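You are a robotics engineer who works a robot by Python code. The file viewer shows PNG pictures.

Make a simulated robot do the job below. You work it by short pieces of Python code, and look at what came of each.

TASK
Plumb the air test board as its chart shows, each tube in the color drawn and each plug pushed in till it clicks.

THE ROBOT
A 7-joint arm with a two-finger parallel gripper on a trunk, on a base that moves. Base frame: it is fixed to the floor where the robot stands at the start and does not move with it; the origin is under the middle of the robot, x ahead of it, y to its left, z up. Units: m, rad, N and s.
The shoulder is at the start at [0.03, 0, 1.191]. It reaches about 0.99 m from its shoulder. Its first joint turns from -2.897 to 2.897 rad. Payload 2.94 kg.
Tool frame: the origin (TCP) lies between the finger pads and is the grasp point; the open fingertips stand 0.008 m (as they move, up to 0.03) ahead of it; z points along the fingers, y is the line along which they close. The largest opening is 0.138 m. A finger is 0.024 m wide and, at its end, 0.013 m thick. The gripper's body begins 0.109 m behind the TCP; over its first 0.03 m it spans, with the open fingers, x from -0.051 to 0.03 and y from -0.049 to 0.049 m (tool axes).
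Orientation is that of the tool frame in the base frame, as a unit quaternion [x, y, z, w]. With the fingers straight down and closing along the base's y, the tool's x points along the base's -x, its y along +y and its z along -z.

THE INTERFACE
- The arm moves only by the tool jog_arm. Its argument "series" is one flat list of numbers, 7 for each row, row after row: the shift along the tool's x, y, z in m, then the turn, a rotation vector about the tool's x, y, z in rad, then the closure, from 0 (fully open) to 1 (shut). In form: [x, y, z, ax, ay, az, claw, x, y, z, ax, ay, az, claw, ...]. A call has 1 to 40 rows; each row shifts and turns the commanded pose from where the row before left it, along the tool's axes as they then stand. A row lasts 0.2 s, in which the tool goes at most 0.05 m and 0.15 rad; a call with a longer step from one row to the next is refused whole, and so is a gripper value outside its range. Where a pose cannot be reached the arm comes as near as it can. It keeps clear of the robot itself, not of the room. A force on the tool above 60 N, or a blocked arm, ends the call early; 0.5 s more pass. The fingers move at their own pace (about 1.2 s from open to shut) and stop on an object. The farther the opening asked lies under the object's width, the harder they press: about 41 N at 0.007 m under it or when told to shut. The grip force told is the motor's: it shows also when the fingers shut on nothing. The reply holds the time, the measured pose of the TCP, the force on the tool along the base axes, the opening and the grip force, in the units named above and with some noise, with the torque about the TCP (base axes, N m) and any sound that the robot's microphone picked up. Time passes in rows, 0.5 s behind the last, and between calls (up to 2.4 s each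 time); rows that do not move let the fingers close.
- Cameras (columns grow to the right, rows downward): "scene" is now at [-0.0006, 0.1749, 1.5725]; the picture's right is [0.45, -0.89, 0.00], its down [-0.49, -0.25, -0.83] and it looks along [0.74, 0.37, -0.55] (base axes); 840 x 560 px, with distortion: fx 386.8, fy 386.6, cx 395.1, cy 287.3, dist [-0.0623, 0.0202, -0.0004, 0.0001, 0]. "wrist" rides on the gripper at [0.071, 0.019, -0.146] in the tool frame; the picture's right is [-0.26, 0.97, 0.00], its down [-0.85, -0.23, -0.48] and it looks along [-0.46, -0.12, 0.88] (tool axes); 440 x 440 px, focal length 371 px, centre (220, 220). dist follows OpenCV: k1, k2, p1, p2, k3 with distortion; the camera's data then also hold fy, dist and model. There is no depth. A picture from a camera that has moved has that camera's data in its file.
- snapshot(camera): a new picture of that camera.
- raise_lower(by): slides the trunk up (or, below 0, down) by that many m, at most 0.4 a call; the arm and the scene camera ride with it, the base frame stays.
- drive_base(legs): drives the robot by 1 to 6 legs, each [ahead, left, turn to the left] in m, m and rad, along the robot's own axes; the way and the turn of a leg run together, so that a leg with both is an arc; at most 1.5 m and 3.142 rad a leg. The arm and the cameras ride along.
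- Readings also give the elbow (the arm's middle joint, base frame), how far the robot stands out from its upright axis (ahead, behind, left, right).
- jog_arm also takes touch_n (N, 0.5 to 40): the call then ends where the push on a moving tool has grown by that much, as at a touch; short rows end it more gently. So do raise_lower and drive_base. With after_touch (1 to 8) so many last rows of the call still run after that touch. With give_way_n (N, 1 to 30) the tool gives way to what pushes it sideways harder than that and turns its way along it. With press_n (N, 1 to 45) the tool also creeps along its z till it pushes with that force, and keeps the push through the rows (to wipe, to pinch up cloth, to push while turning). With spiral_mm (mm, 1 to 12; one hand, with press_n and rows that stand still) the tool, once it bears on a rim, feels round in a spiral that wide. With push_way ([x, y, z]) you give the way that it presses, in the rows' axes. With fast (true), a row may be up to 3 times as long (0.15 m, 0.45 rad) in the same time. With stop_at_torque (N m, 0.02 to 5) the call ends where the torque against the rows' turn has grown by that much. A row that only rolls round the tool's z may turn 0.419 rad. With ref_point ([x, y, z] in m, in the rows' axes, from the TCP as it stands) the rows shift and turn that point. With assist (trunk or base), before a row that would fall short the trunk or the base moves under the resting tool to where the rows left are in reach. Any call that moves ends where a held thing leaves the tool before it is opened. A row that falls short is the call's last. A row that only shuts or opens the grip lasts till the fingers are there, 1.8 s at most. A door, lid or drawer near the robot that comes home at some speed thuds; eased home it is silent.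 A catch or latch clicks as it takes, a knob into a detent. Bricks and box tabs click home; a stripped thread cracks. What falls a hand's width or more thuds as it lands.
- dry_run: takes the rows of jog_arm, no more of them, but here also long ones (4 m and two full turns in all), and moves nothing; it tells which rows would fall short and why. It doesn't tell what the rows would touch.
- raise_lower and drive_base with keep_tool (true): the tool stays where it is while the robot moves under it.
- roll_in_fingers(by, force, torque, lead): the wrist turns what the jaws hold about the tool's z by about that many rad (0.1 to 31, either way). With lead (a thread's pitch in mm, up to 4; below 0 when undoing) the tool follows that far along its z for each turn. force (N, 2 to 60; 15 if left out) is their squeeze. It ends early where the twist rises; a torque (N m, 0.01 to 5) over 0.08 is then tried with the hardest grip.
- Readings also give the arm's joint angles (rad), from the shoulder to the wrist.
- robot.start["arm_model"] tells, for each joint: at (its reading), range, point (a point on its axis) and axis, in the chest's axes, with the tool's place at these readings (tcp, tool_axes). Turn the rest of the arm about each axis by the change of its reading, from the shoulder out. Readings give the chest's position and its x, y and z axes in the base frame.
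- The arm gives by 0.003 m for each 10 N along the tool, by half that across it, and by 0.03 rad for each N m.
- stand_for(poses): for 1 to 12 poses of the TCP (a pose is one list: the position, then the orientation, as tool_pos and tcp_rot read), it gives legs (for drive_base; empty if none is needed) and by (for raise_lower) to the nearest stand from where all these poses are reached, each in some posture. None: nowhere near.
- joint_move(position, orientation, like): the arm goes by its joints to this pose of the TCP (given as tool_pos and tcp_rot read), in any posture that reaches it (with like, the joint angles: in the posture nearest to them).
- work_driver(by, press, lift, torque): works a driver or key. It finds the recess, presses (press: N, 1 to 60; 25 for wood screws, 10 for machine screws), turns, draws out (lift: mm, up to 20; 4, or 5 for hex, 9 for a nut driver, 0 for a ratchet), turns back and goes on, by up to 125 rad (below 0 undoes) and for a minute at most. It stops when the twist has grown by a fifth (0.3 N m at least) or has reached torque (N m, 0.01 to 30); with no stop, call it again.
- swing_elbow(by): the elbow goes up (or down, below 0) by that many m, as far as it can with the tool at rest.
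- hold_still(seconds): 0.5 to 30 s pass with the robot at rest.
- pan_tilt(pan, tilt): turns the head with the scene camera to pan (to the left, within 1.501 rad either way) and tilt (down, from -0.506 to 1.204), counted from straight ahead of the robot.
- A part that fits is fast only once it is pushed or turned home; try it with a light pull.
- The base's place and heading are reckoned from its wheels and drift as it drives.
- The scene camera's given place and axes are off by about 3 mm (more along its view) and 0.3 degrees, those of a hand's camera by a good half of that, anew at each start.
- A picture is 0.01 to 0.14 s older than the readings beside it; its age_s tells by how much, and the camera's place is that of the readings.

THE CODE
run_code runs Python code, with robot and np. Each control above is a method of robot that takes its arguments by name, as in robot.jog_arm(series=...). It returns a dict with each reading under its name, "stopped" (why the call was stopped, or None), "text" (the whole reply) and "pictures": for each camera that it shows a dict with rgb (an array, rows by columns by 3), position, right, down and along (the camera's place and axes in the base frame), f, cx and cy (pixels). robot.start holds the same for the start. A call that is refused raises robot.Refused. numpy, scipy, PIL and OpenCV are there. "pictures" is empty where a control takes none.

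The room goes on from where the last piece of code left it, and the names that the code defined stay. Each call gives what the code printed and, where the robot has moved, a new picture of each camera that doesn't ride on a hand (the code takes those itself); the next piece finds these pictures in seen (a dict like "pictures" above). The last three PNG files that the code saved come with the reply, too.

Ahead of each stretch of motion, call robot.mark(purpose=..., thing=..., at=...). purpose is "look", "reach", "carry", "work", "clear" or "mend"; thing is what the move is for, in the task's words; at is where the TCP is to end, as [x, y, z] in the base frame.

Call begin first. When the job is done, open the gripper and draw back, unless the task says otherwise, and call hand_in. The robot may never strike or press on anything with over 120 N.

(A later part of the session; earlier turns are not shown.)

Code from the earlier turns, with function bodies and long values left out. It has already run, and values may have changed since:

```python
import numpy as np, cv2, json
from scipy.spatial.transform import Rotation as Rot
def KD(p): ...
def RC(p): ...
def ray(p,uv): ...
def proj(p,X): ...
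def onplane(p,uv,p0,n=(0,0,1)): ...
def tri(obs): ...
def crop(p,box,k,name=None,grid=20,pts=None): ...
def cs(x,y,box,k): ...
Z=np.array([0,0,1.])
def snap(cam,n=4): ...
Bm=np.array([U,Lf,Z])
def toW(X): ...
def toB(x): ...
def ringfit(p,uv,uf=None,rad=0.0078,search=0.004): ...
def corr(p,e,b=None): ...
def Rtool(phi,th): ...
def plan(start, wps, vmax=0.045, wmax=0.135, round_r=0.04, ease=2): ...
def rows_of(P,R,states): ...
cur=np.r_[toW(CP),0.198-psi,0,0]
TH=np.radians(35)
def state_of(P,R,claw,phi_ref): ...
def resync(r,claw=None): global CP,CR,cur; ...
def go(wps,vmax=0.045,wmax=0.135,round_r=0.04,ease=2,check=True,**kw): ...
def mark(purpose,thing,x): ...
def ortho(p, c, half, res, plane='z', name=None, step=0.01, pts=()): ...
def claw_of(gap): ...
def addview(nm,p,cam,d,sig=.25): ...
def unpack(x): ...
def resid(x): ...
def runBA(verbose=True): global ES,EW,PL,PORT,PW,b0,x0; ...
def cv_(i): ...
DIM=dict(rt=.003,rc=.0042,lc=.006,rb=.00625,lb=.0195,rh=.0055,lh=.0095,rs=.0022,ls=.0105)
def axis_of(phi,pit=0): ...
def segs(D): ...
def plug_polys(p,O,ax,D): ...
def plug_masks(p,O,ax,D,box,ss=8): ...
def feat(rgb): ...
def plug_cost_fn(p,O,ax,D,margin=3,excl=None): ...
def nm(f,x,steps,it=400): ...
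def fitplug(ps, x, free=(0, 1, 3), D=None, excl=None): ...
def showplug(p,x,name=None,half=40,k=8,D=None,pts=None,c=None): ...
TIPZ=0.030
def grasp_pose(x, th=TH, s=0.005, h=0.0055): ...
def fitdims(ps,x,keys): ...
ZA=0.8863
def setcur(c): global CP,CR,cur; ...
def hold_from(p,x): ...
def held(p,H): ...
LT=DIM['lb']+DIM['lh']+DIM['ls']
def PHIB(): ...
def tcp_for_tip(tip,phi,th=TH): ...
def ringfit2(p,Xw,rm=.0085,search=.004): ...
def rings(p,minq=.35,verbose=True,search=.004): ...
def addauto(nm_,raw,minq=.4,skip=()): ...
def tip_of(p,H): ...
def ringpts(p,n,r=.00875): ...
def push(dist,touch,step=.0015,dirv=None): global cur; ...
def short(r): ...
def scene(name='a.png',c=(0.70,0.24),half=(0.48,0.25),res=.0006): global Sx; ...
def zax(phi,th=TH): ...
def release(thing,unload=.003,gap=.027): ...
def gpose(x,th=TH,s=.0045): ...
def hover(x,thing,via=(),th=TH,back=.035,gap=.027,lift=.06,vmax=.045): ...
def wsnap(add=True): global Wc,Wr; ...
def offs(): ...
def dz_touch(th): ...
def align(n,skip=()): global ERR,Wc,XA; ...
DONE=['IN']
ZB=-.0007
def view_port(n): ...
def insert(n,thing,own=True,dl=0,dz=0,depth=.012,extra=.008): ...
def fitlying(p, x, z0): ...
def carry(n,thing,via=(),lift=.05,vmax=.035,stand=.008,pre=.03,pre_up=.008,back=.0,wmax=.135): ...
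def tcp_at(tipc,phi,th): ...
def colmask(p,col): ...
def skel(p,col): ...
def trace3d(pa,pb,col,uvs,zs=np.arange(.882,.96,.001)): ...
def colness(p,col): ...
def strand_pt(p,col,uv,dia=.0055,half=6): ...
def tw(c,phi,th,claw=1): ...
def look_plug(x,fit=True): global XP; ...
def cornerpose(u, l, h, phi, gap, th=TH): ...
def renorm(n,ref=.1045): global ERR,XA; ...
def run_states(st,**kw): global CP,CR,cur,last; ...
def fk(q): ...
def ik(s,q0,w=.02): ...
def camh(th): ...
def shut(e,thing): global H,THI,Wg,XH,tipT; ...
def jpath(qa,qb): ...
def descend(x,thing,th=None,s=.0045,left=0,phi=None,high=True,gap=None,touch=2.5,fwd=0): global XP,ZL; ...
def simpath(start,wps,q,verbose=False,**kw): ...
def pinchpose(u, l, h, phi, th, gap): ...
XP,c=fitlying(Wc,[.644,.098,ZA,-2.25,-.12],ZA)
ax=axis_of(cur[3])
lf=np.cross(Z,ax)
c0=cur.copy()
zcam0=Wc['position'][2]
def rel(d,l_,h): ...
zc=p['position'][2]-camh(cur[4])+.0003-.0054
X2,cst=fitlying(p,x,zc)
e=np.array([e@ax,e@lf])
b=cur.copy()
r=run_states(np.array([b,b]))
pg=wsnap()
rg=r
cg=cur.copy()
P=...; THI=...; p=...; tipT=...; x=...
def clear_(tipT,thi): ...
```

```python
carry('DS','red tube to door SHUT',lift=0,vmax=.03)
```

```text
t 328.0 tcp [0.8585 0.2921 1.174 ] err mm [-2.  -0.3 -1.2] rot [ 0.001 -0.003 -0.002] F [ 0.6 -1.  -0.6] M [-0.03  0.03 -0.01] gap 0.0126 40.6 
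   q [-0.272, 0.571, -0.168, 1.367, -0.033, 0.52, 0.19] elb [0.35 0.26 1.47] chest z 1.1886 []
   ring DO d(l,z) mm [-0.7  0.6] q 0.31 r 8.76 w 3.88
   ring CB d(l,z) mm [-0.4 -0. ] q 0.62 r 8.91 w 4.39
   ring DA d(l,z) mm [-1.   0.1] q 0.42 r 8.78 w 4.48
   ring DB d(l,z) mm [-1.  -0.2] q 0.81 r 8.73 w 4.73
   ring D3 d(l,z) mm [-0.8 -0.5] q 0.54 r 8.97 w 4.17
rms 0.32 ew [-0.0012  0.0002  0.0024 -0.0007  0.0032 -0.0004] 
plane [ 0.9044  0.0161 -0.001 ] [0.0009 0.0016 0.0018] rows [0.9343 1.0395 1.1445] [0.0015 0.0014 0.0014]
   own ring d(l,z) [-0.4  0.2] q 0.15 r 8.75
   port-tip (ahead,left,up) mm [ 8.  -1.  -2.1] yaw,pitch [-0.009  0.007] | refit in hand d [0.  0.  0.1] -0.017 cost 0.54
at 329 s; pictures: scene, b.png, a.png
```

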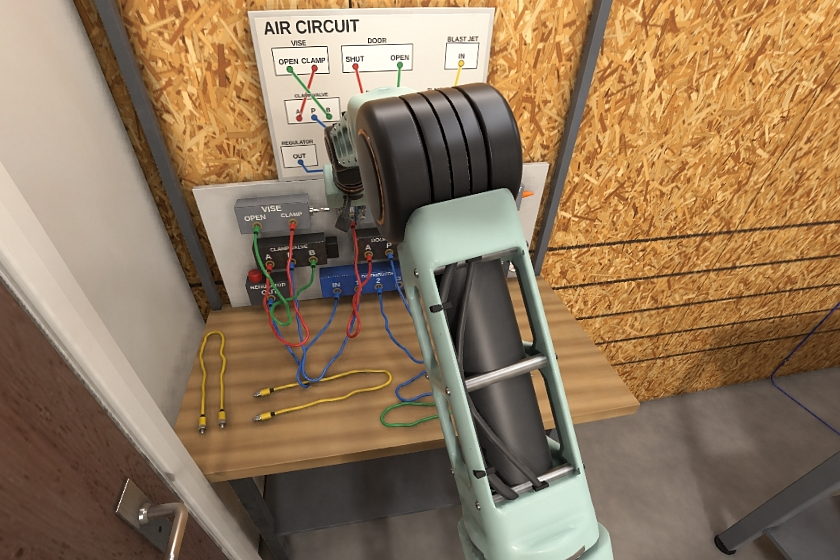

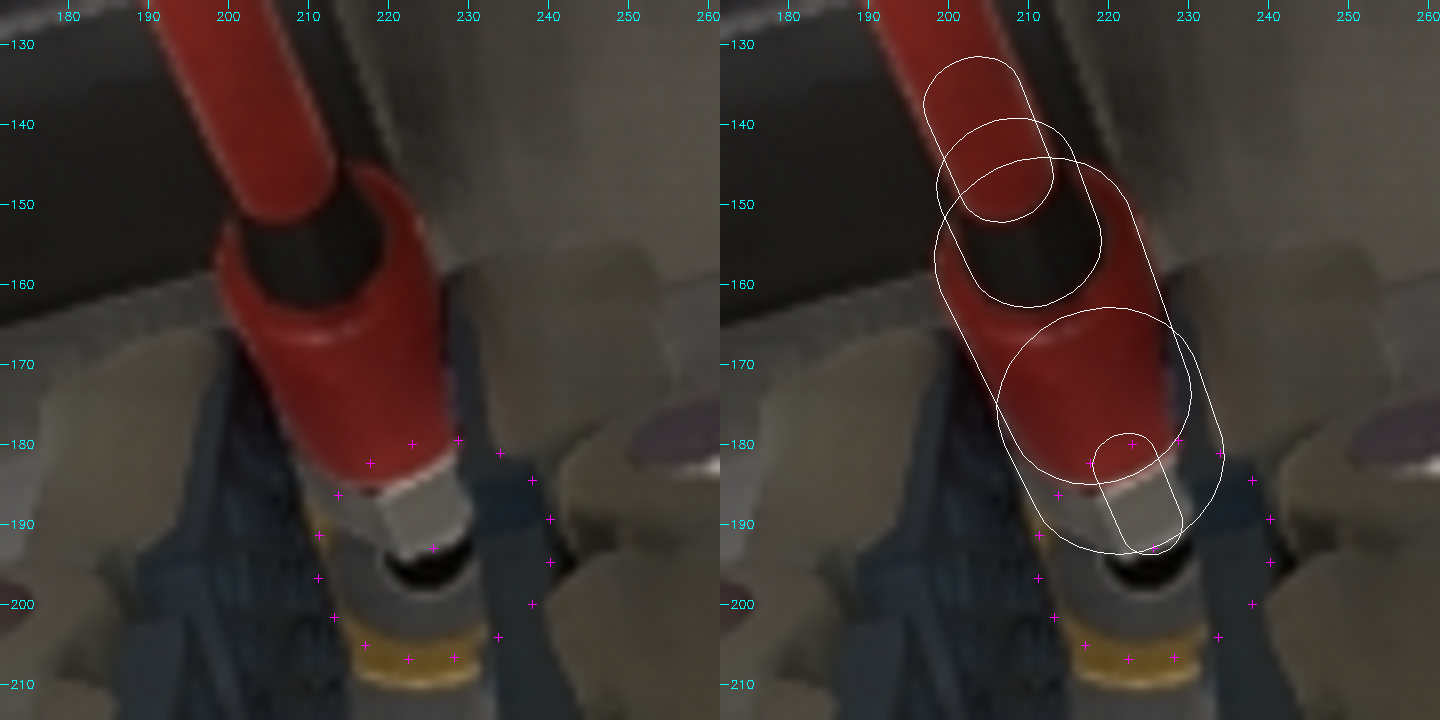

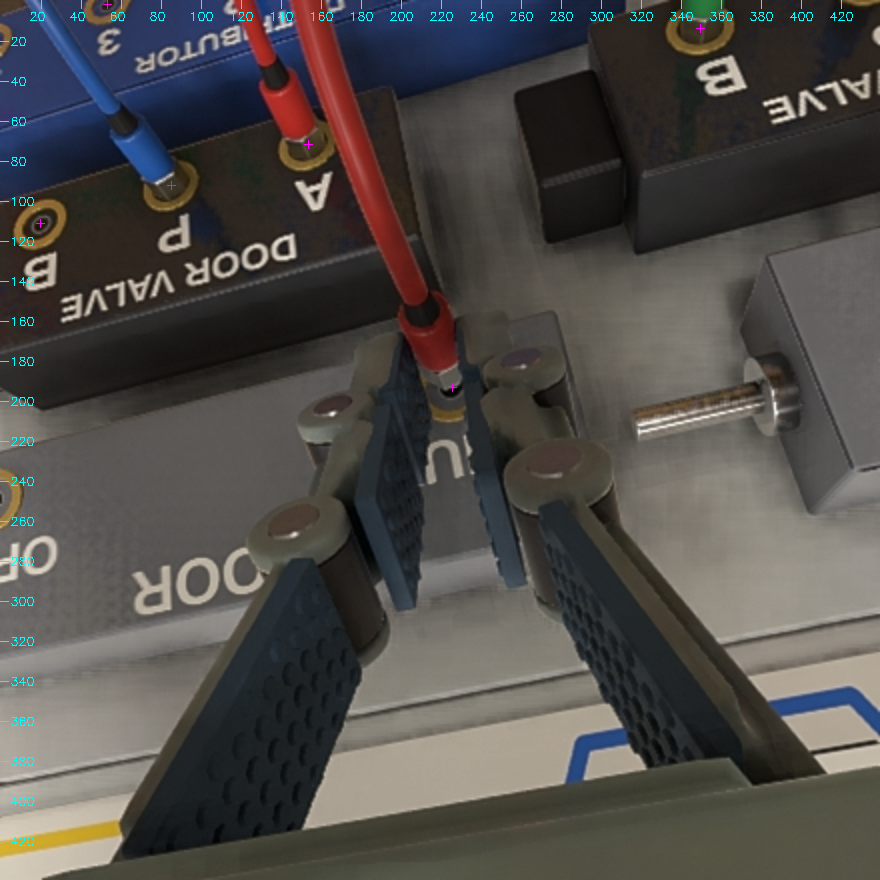

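```python
ok=insert('DS','red plug at door SHUT',extra=.006);print(ok,DONE)
scene('s.png')
```

```text
correcting (left,up) mm [-1.4 -2.7]
t 331.3 tcp [0.8705 0.2898 1.1711] err mm [-4.  -1.  -1.5] rot [ 0.     0.004 -0.002] F [-4.8 -0.4 -2.3] M [ 0.01  0.17 -0.03] gap 0.0126 40.8 
   q [-0.253, 0.613, -0.157, 1.3, -0.023, 0.552, 0.176] elb [0.36 0.26 1.46] chest z 1.1886 []
   depth mm 4.0
t 333.2 tcp [0.8776 0.2887 1.1718] err mm [-8.9 -1.9 -0.8] rot [-0.001  0.017 -0.001] F [-14.3  -0.1  -1.7] M [0.01 0.39 0.  ] gap 0.0126 40.8 
   q [-0.241, 0.644, -0.15, 1.243, -0.016, 0.588, 0.168] elb [0.37 0.27 1.46] chest z 1.1897 ['heard: snap']
   depth mm 11.2
t 334.3 tcp [0.877  0.2905 1.1721] err mm [ 1.8 -0.3 -0.5] rot [-0.001 -0.007 -0.002] F [ 6.9 -0.6 -1.9] M [ 0.03 -0.11  0.01] gap 0.0126 40.6 
   q [-0.253, 0.618, -0.159, 1.295, -0.024, 0.536, 0.178] elb [0.36 0.27 1.46] chest z 1.1886 ['mean force: [6.74, 1.59, -2.34]']
   pull 6.9 N, came back 0.7 mm
True ['IN', 'RO', 'CP', 'D1', 'CA', 'VC', 'CB', 'VO', 'D2', 'DP', 'DA', 'DS']
at 334 s; pictures: scene, b.png, s.png
```

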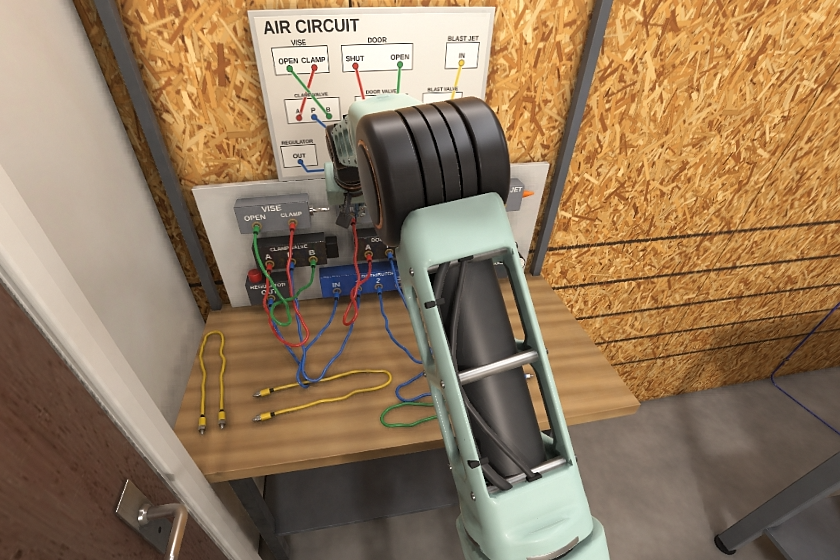

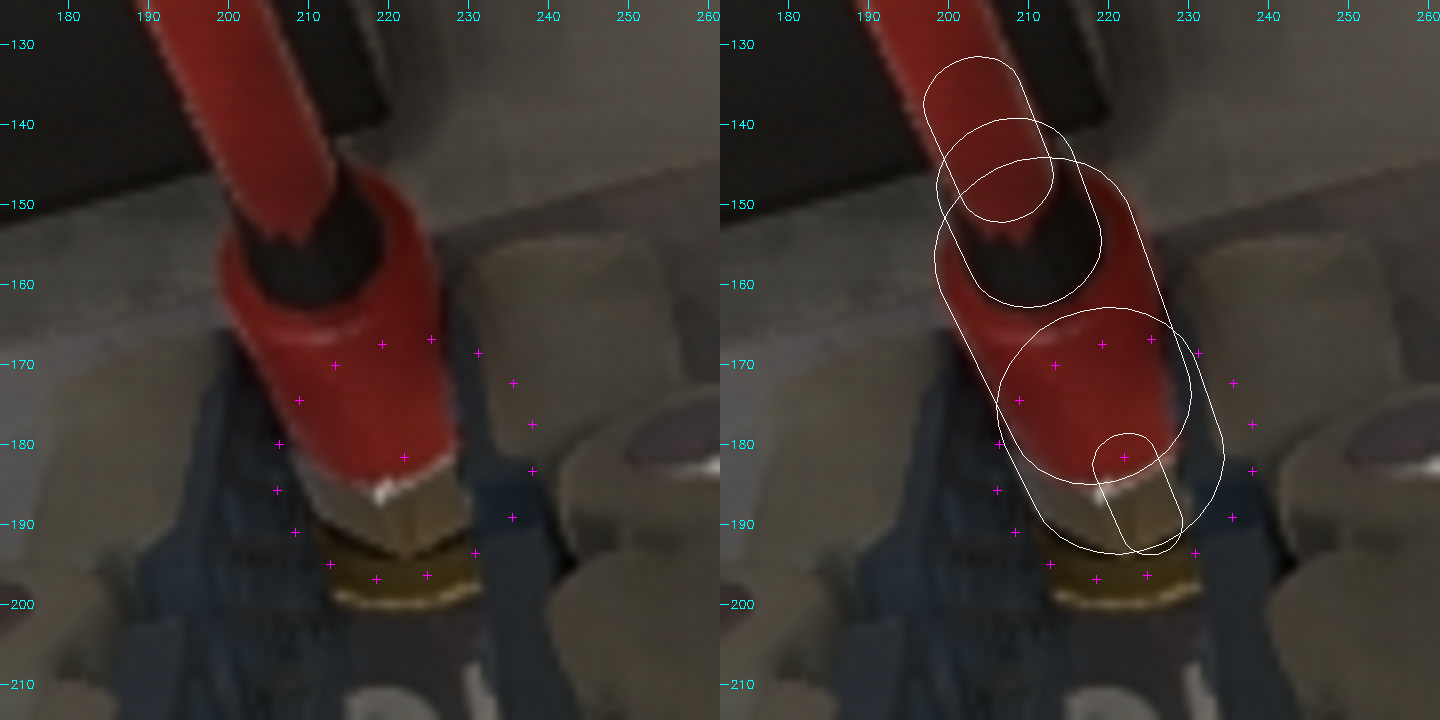

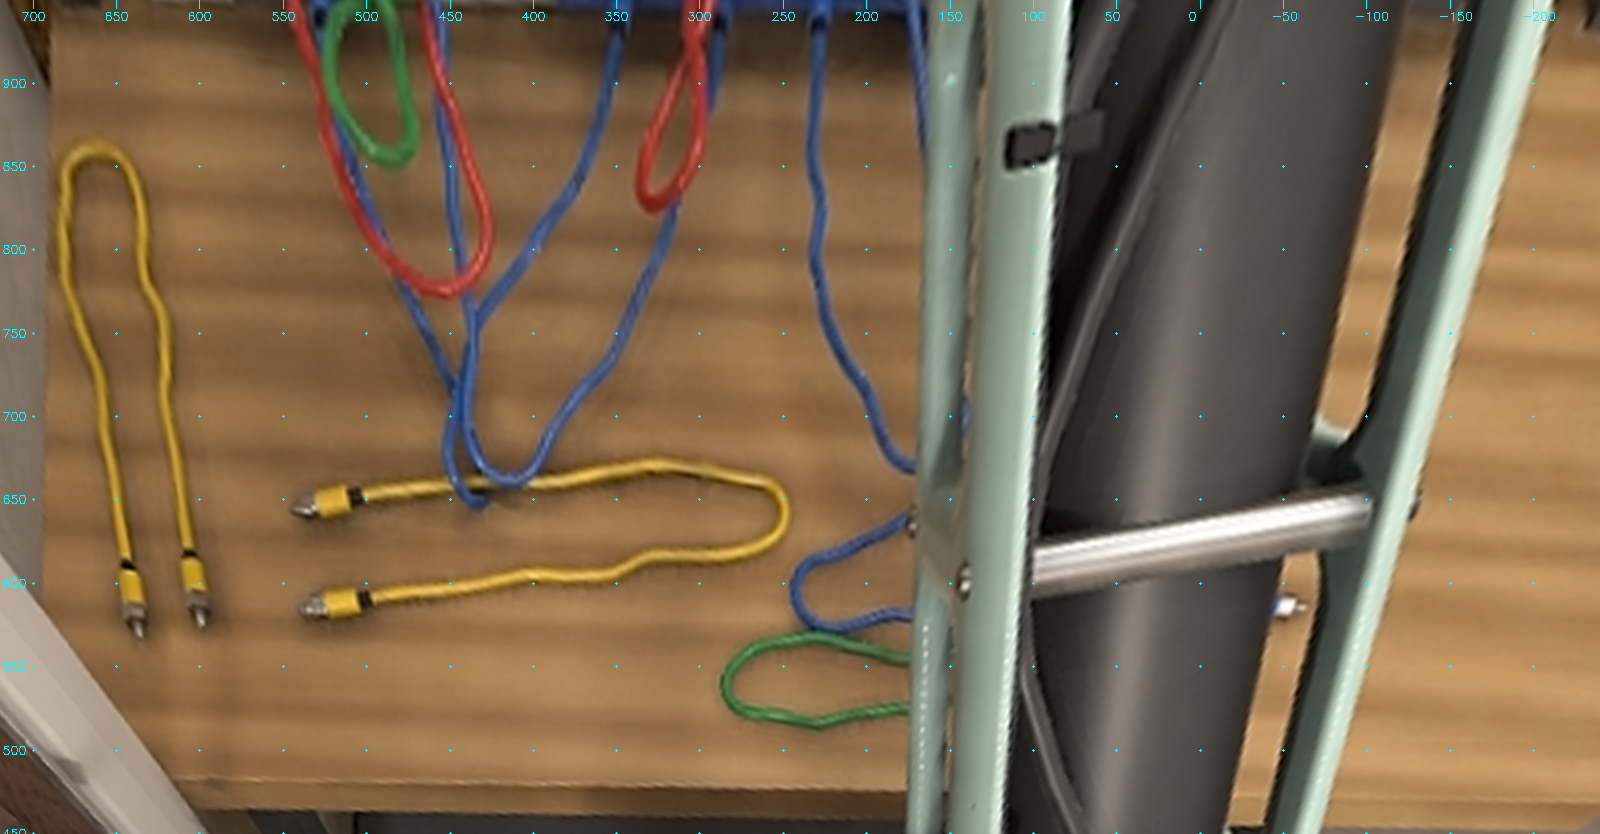

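```python
release('red plug at door SHUT',unload=.004,gap=.024)
XP=hover(np.array([.686,-.012,ZA,-1.28,0]),'plug of the last blue tube',via=[[.76,.17,1.19,-.45,TH],[.70,.05,1.05,-1.05,TH]],gap=.025,lift=.05)
ortho(Wc,[.67,-.02,ZA],(.09,.06),.00012,name='c.png')
```

```text
t 335.1 tcp [0.8768 0.2904 1.1722] err mm [-2.3 -0.3 -0.4] rot [0.001 0.001 0.007] F [ 0.4 -0.2  0.6] M [0.02 0.02 0.  ] gap 0.0242 0.0 
   q [-0.239, 0.627, -0.145, 1.279, -0.017, 0.552, 0.161] elb [0.36 0.26 1.46] chest z 1.1886 []
t 338.4 tcp [0.6772 0.0096 0.9377] err mm [-2.2 -0.4 -1.6] rot [-0.    -0.003  0.002] F [-0.4 -0.   0.1] M [ 0.01 -0.03  0.02] gap 0.0242 0.1 
   q [-0.429, 0.915, -0.714, 1.751, -0.089, 0.408, 1.344] elb [0.42 0.31 1.39] chest z 1.1886 []
plug [ 0.6806 -0.0064  0.8863 -1.3823  0.0344] cost 0.38 moved mm [-5.4  5.6]
at 338 s; pictures: scene, b.png, a.png, c.png
```

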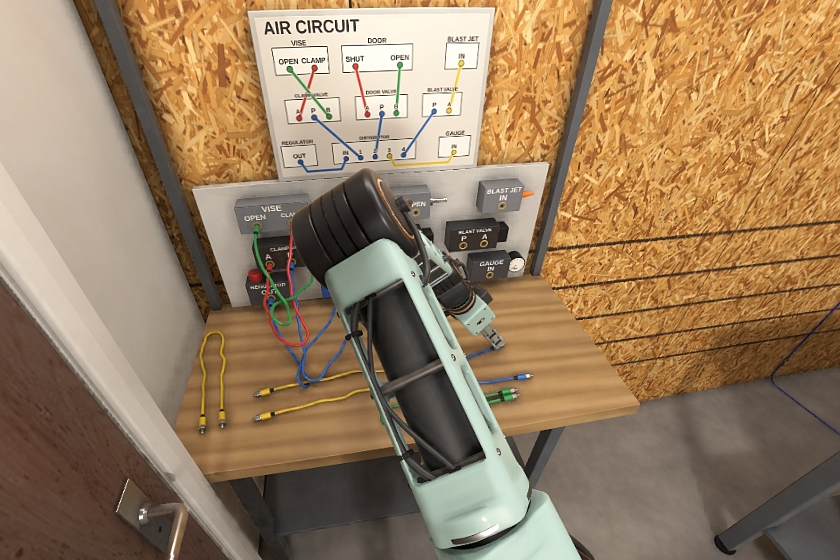

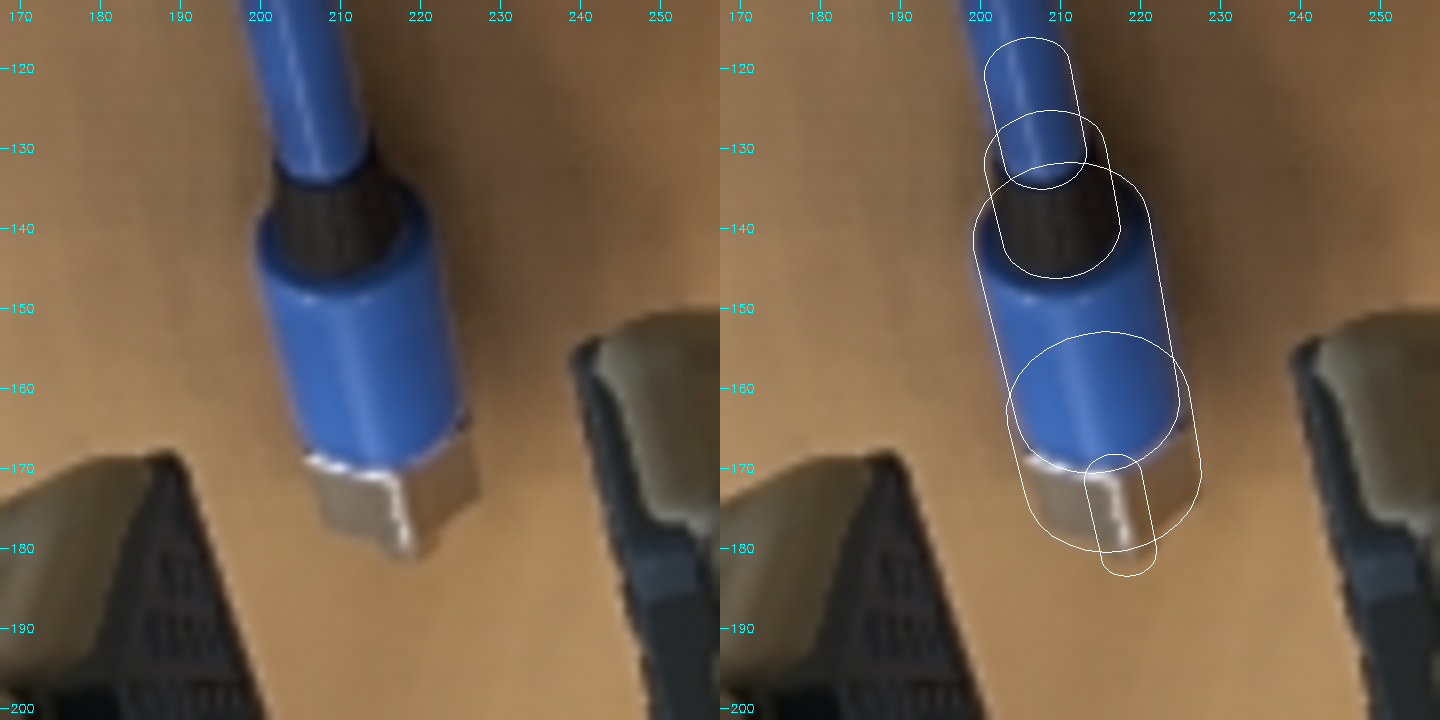

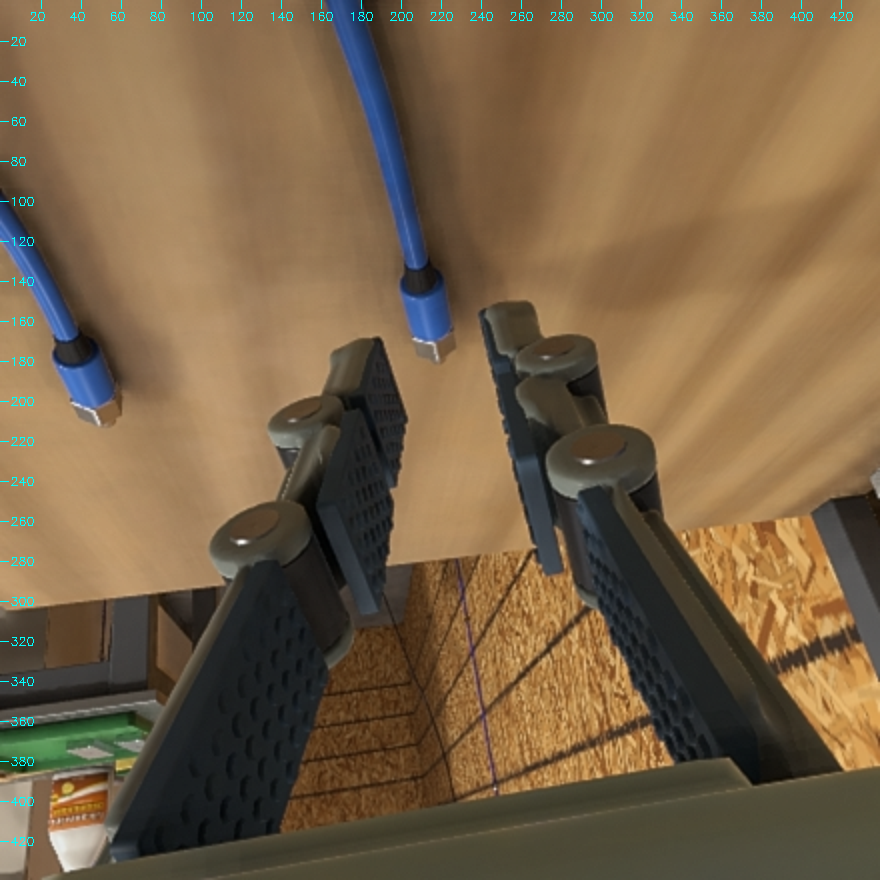

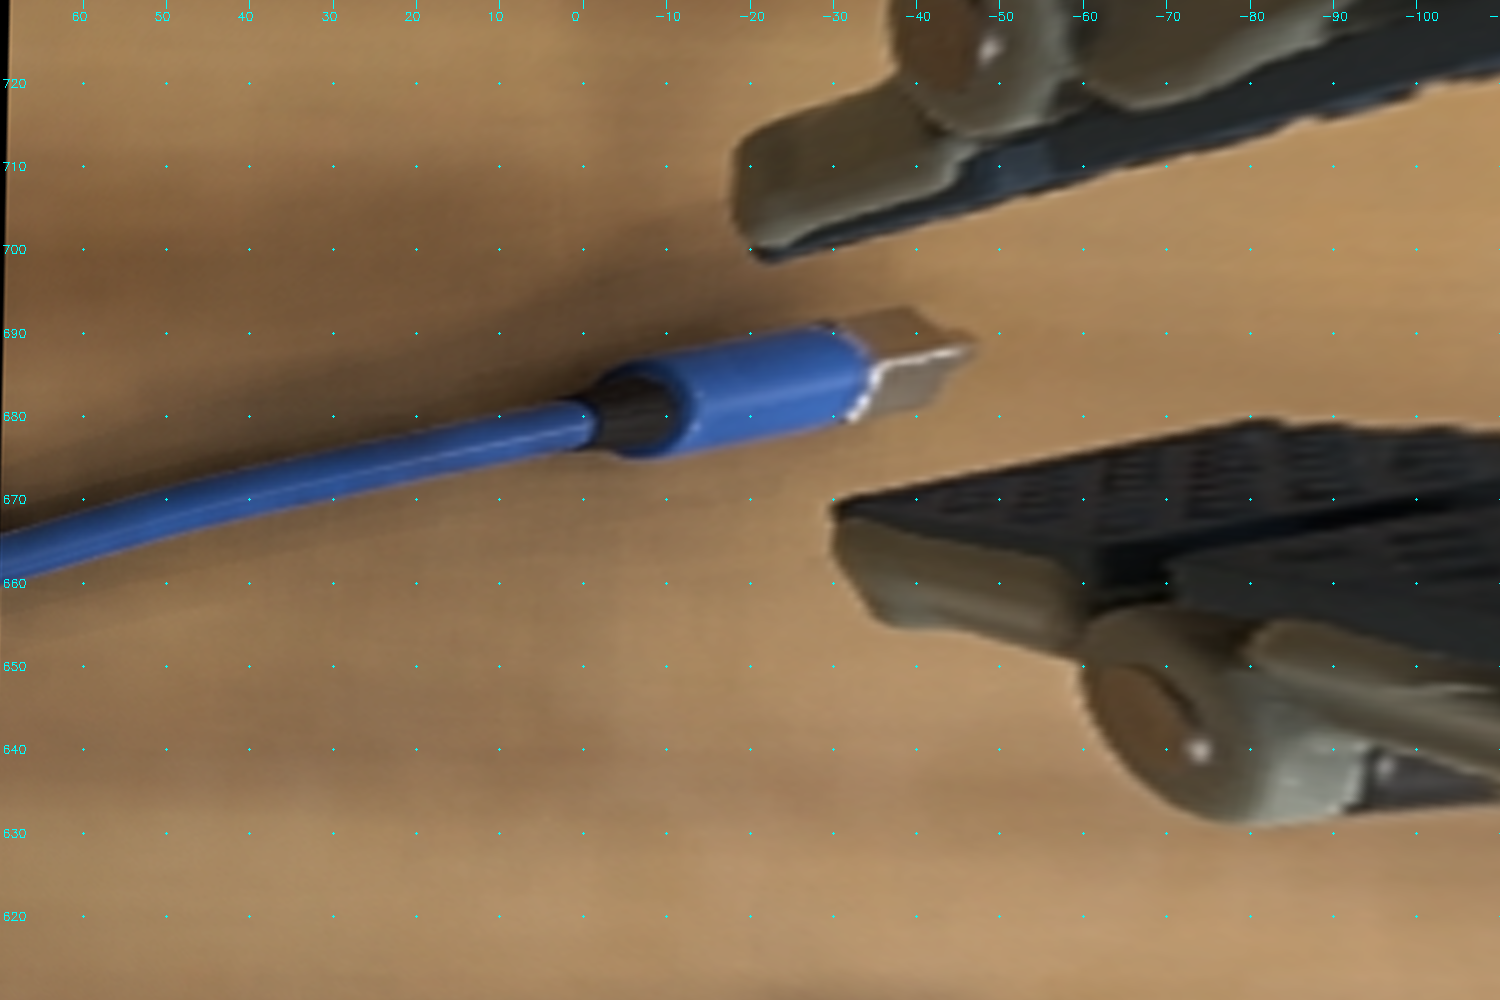

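```python
ok,e=descend(XP,'plug of the last blue tube',gap=.025)
if ok and shut(e,'plug of the last blue tube'):
    carry('D4','blue tube to distributor 4',via=[[.765,.075,.97,-.5]],lift=.045,vmax=.03)
    scene('s.png')
```

```text
t 341.0 tcp [ 0.6828 -0.0034  0.9107] err mm [ 0.5 -0.2  3.4] rot [-0.002 -0.     0.006] F [-1.3  0.5  1.6] M [-0.02  0.05  0.  ] gap 0.0242 0.0 
   q [-0.387, 1.009, -0.703, 1.658, -0.04, 0.464, 1.401] elb [0.43 0.31 1.36] chest z 1.1886 ['stopped in row 11: the force on the tool changed by as much as was asked; the commanded pose now lies on the r']
   touch True plug axis z by touch 0.8862
   plug [ 0.6806 -0.0071  0.8853 -1.3791  0.0431] cost 0.64 want shift (along,left) mm [ 0.4 -2.8] yaw diff 0.003
t 342.1 tcp [ 0.6794 -0.005   0.9109] err mm [-2.9 -1.  -1.7] rot [-0.002 -0.     0.006] F [-0.7 -0.8  1.1] M [0.   0.   0.01] gap 0.0122 40.5 
   q [-0.387, 1.004, -0.705, 1.67, -0.04, 0.456, 1.4] elb [0.43 0.31 1.36] chest z 1.1886 ['mean force: [0.12, 0.08, -0.01]']
   z by camera 0.8843, by touch 0.8853
   held [ 0.6792 -0.0119  0.8843 -1.3823  0.0431] cost 0.80 free pitch 0.121 tip in tool [-0.0224 -0.0017  0.0463]
t 345.7 tcp [0.85   0.125  0.9611] err mm [-4.1 -0.9 -2. ] rot [ 0.004 -0.003 -0.003] F [-0.1  0.3 -0.6] M [ 0.    0.01 -0.01] gap 0.0122 41.6 
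   q [0.326, 0.887, 0.3, 1.431, -0.419, 0.304, 0.171] elb [0.41 0.12 1.39] chest z 1.1886 []
   ring D3 d(l,z) mm [-0.1 -1.4] q 1.00 r 8.89 w 3.70
   ring D4 d(l,z) mm [-0.5 -1.3] q 0.39 r 8.75 w 3.69
rms 0.32 ew [-0.0012  0.0002  0.0023 -0.0006  0.003  -0.0002] 
plane [ 0.9042  0.0163 -0.001 ] [0.0008 0.0016 0.0018] rows [0.9343 1.0395 1.1445] [0.0014 0.0014 0.0014]
   own ring d(l,z) [-0.  0.] q 0.39 r 8.74
   port-tip (ahead,left,up) mm [10.9  0.4 -1. ] yaw,pitch [-0.008  0.003] | refit in hand d [ 0.   0.1 -0.8] 0.018 cost 0.84
at 346 s; pictures: scene, b.png, a.png, s.png
```

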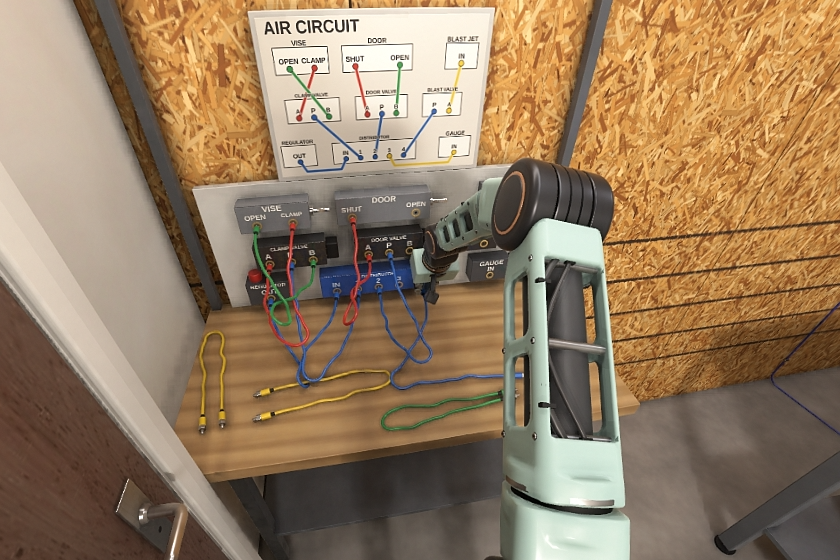

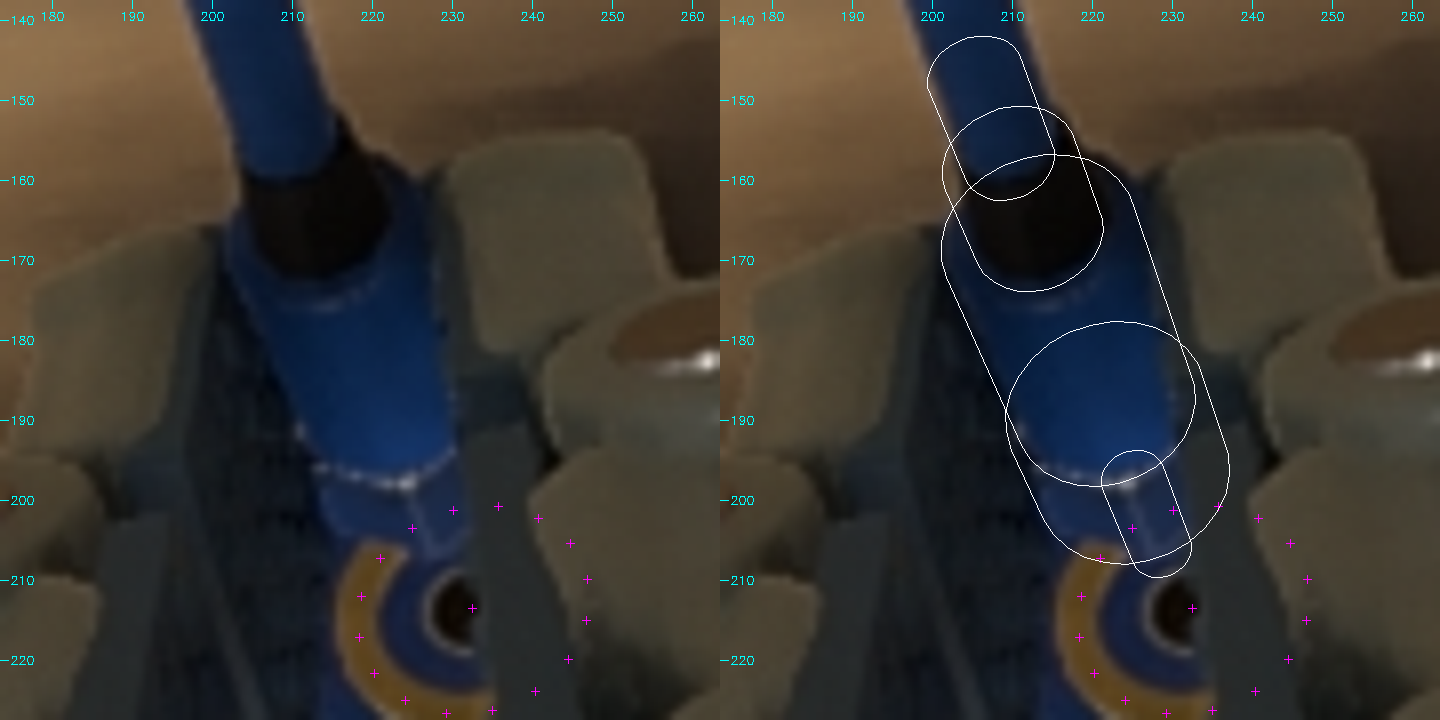

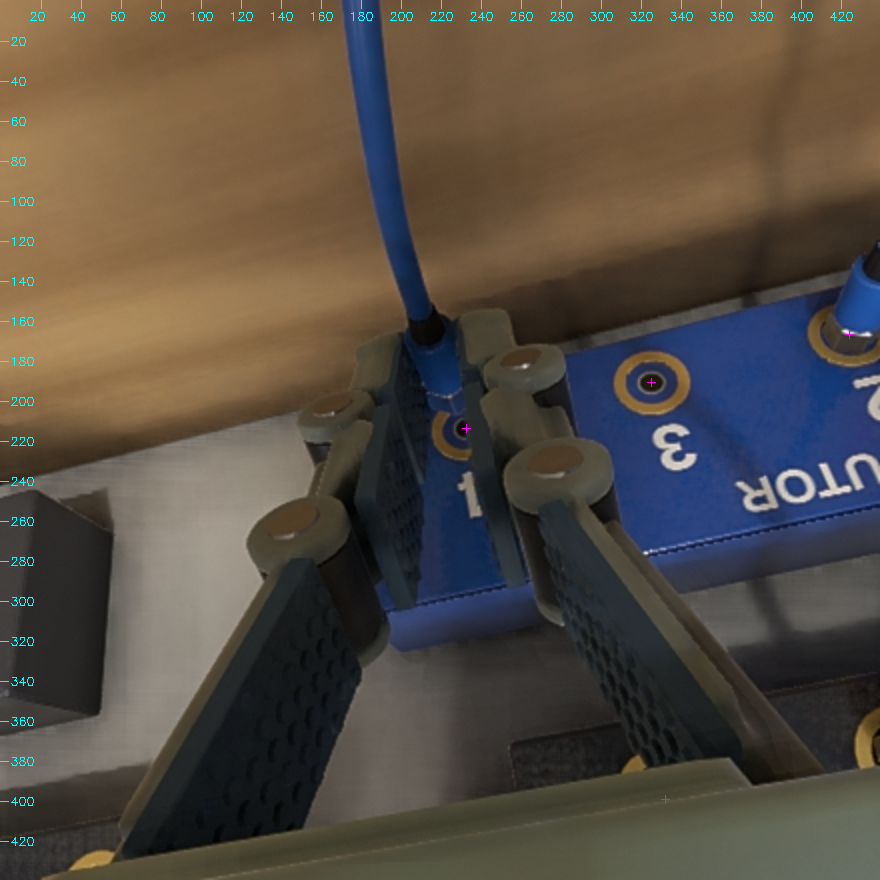

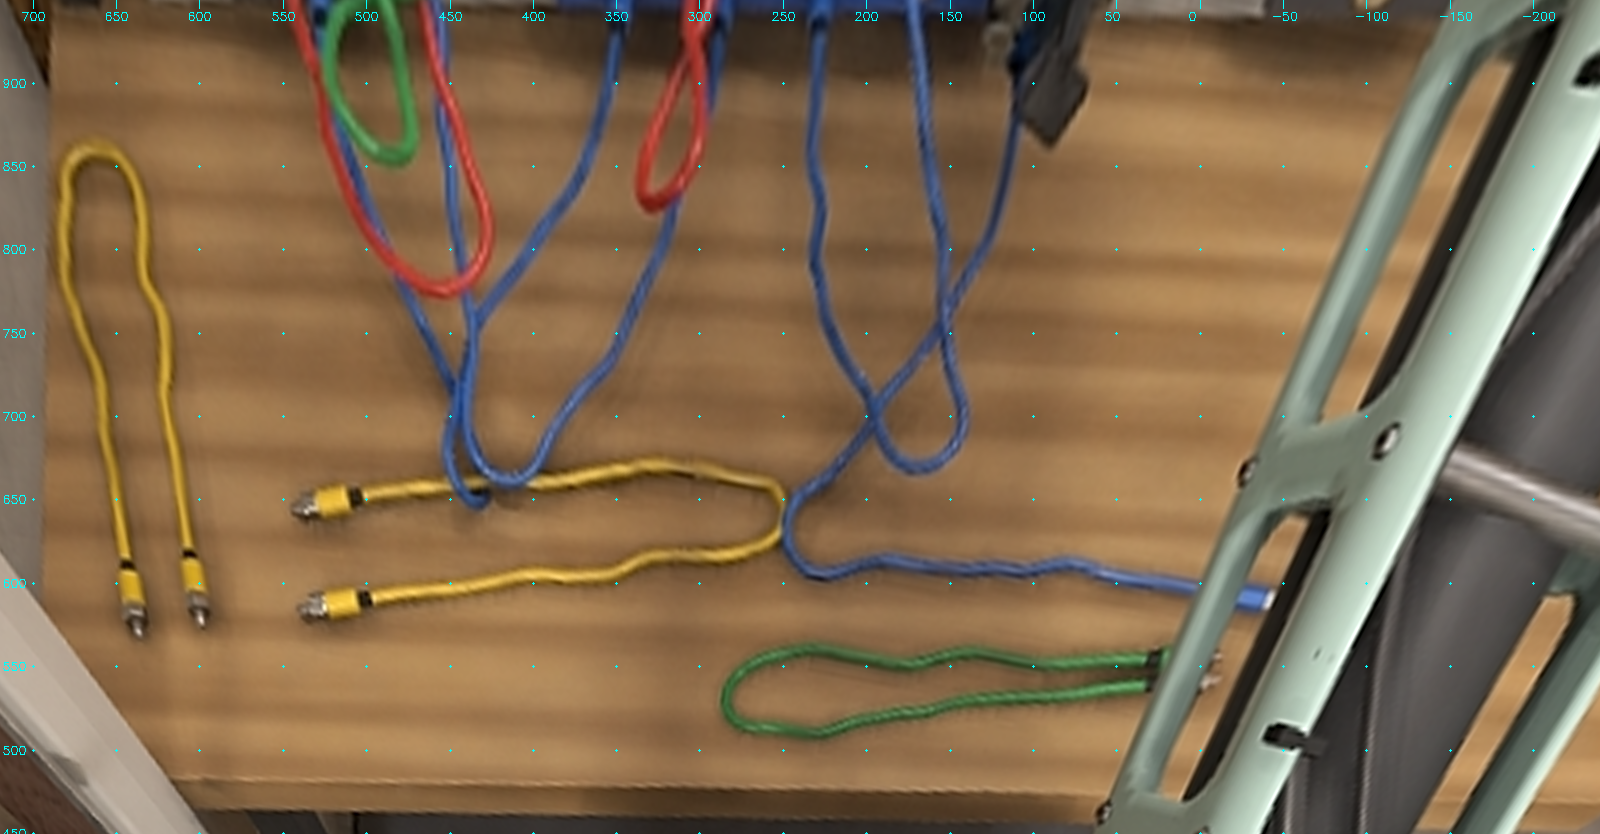

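```python
ok=insert('D4','blue plug at distributor 4');print(ok,DONE)
scene('s.png')
```

```text
correcting (left,up) mm [ 0.3 -1.7]
t 348.0 tcp [0.867  0.1256 0.9598] err mm [-3.9 -0.4 -1.5] rot [ 0.003 -0.001  0.001] F [-0.4 -1.2 -1.2] M [-0.03  0.03 -0.04] gap 0.0122 40.6 
   q [0.319, 0.93, 0.311, 1.349, -0.415, 0.346, 0.154] elb [0.42 0.12 1.38] chest z 1.1886 []
   depth mm 6.1
t 349.9 tcp [0.8747 0.1263 0.959 ] err mm [-10.3   0.5  -2.3] rot [ 0.001  0.016 -0.   ] F [-13.6  -0.5   2.5] M [0.01 0.28 0.  ] gap 0.0122 41.1 
   q [0.316, 0.967, 0.323, 1.274, -0.412, 0.403, 0.134] elb [0.43 0.12 1.37] chest z 1.188 ['heard: snap']
   depth mm 13.7
t 351.1 tcp [0.8742 0.1263 0.9586] err mm [ 0.   0.3 -2.7] rot [ 0.001 -0.005  0.   ] F [ 7.3 -2.2 -3.8] M [-0.02 -0.1  -0.06] gap 0.0122 40.5 
   q [0.314, 0.946, 0.312, 1.316, -0.414, 0.356, 0.147] elb [0.42 0.12 1.37] chest z 1.1895 ['mean force: [7.86, -0.26, -4.46]']
   pull 7.7 N, came back 0.4 mm
True ['IN', 'RO', 'CP', 'D1', 'CA', 'VC', 'CB', 'VO', 'D2', 'DP', 'DA', 'DS', 'D4']
at 351 s; pictures: scene, b.png, s.png
```

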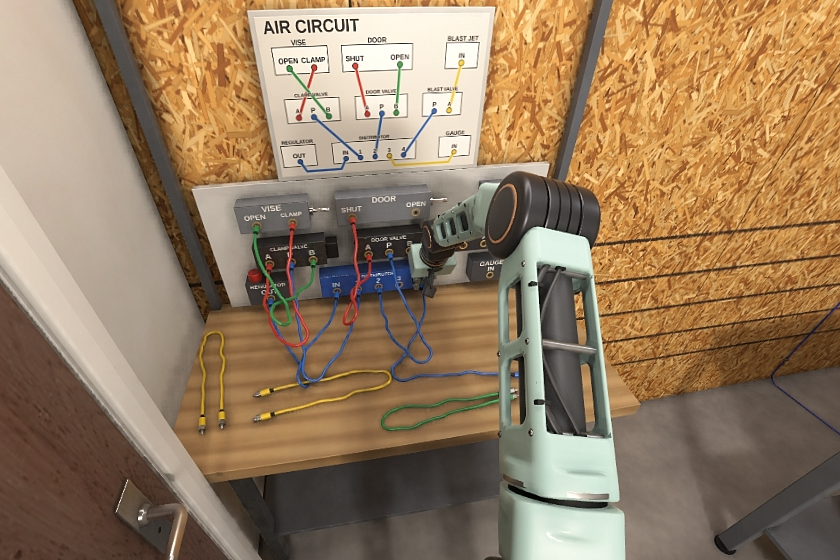

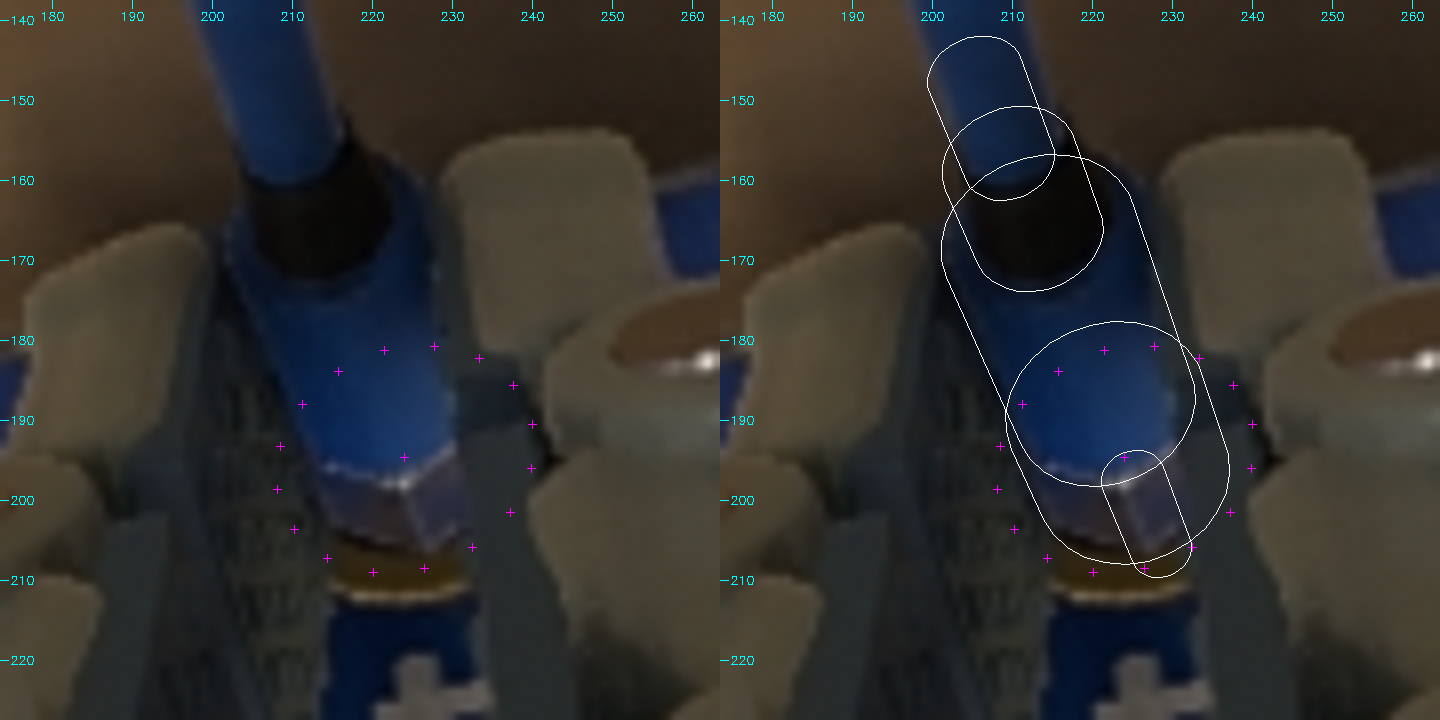

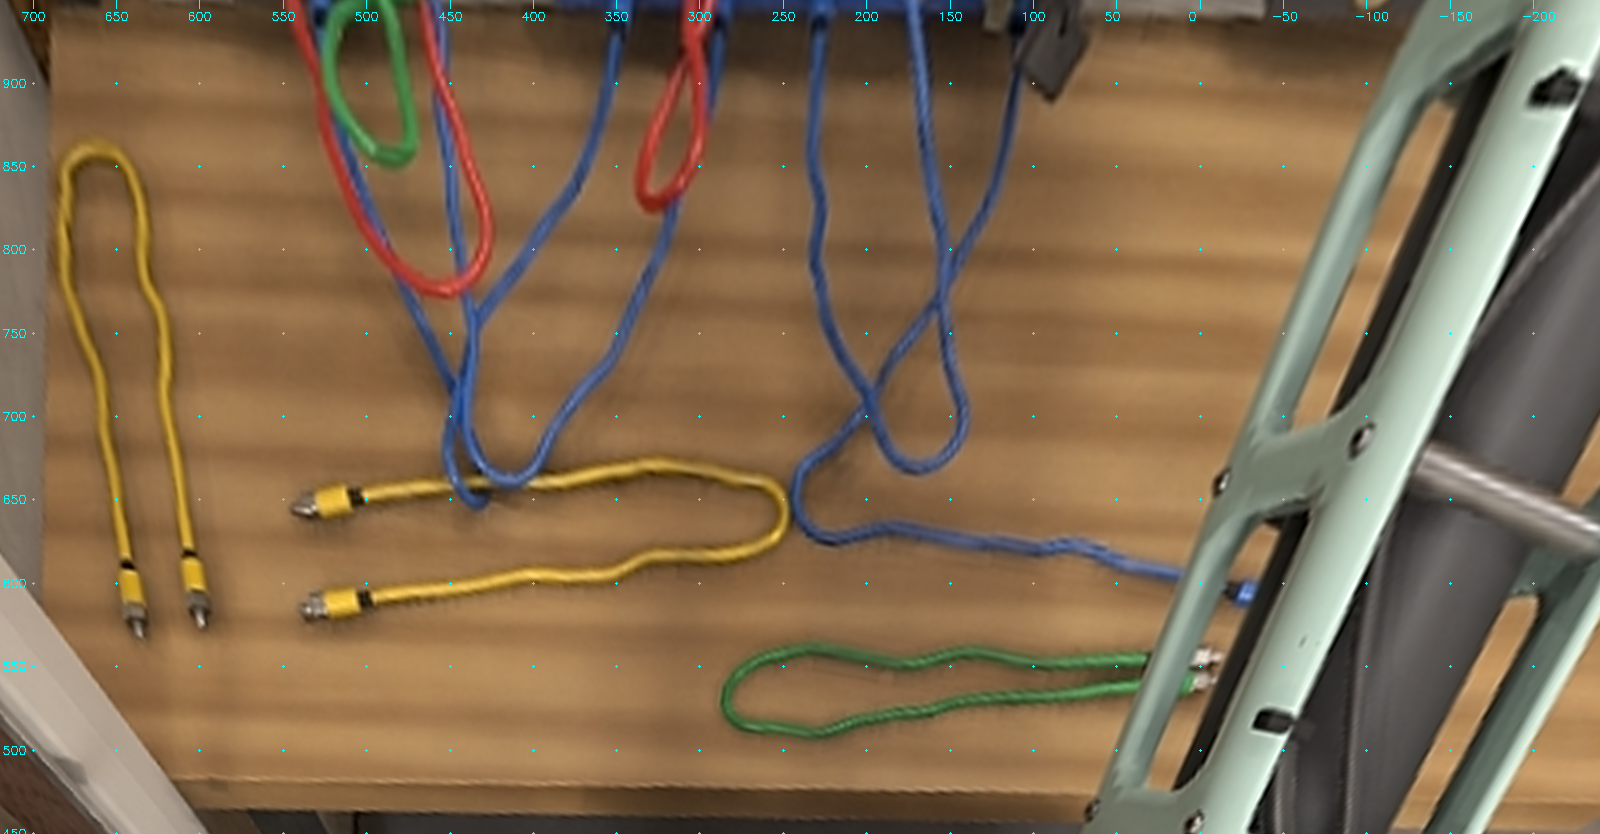

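```python
release('blue plug at distributor 4',unload=.004,gap=.024)
XP=hover(np.array([.596,-.022,ZA,-1.76,0]),'other plug of the last blue tube',via=[[.73,.04,1.02,-.8,TH]],gap=.024,lift=.05)
ortho(Wc,[.59,-.02,ZA],(.09,.06),.00012,name='c.png')
```

```text
t 352.1 tcp [0.8753 0.1261 0.9616] err mm [-2.9  0.3  0.3] rot [ 0.001 -0.005  0.   ] F [-0.4  0.4  1. ] M [-0.    0.04 -0.01] gap 0.0242 0.1 
   q [0.314, 0.948, 0.312, 1.311, -0.412, 0.361, 0.145] elb [0.43 0.12 1.37] chest z 1.1892 []
t 355.9 tcp [ 0.5987 -0.0014  0.9379] err mm [-1.6 -2.  -1.4] rot [-0.002 -0.003  0.004] F [0.9 0.4 0.1] M [0.02 0.03 0.03] gap 0.0242 0.1 
   q [-0.417, 0.904, -0.712, 1.77, -0.112, 0.661, 1.745] elb [0.41 0.31 1.39] chest z 1.1894 []
plug [ 0.5942 -0.0225  0.8863 -1.8684  0.0187] cost 0.38 moved mm [-1.8 -0.5]
at 356 s; pictures: scene, b.png, a.png, c.png
```

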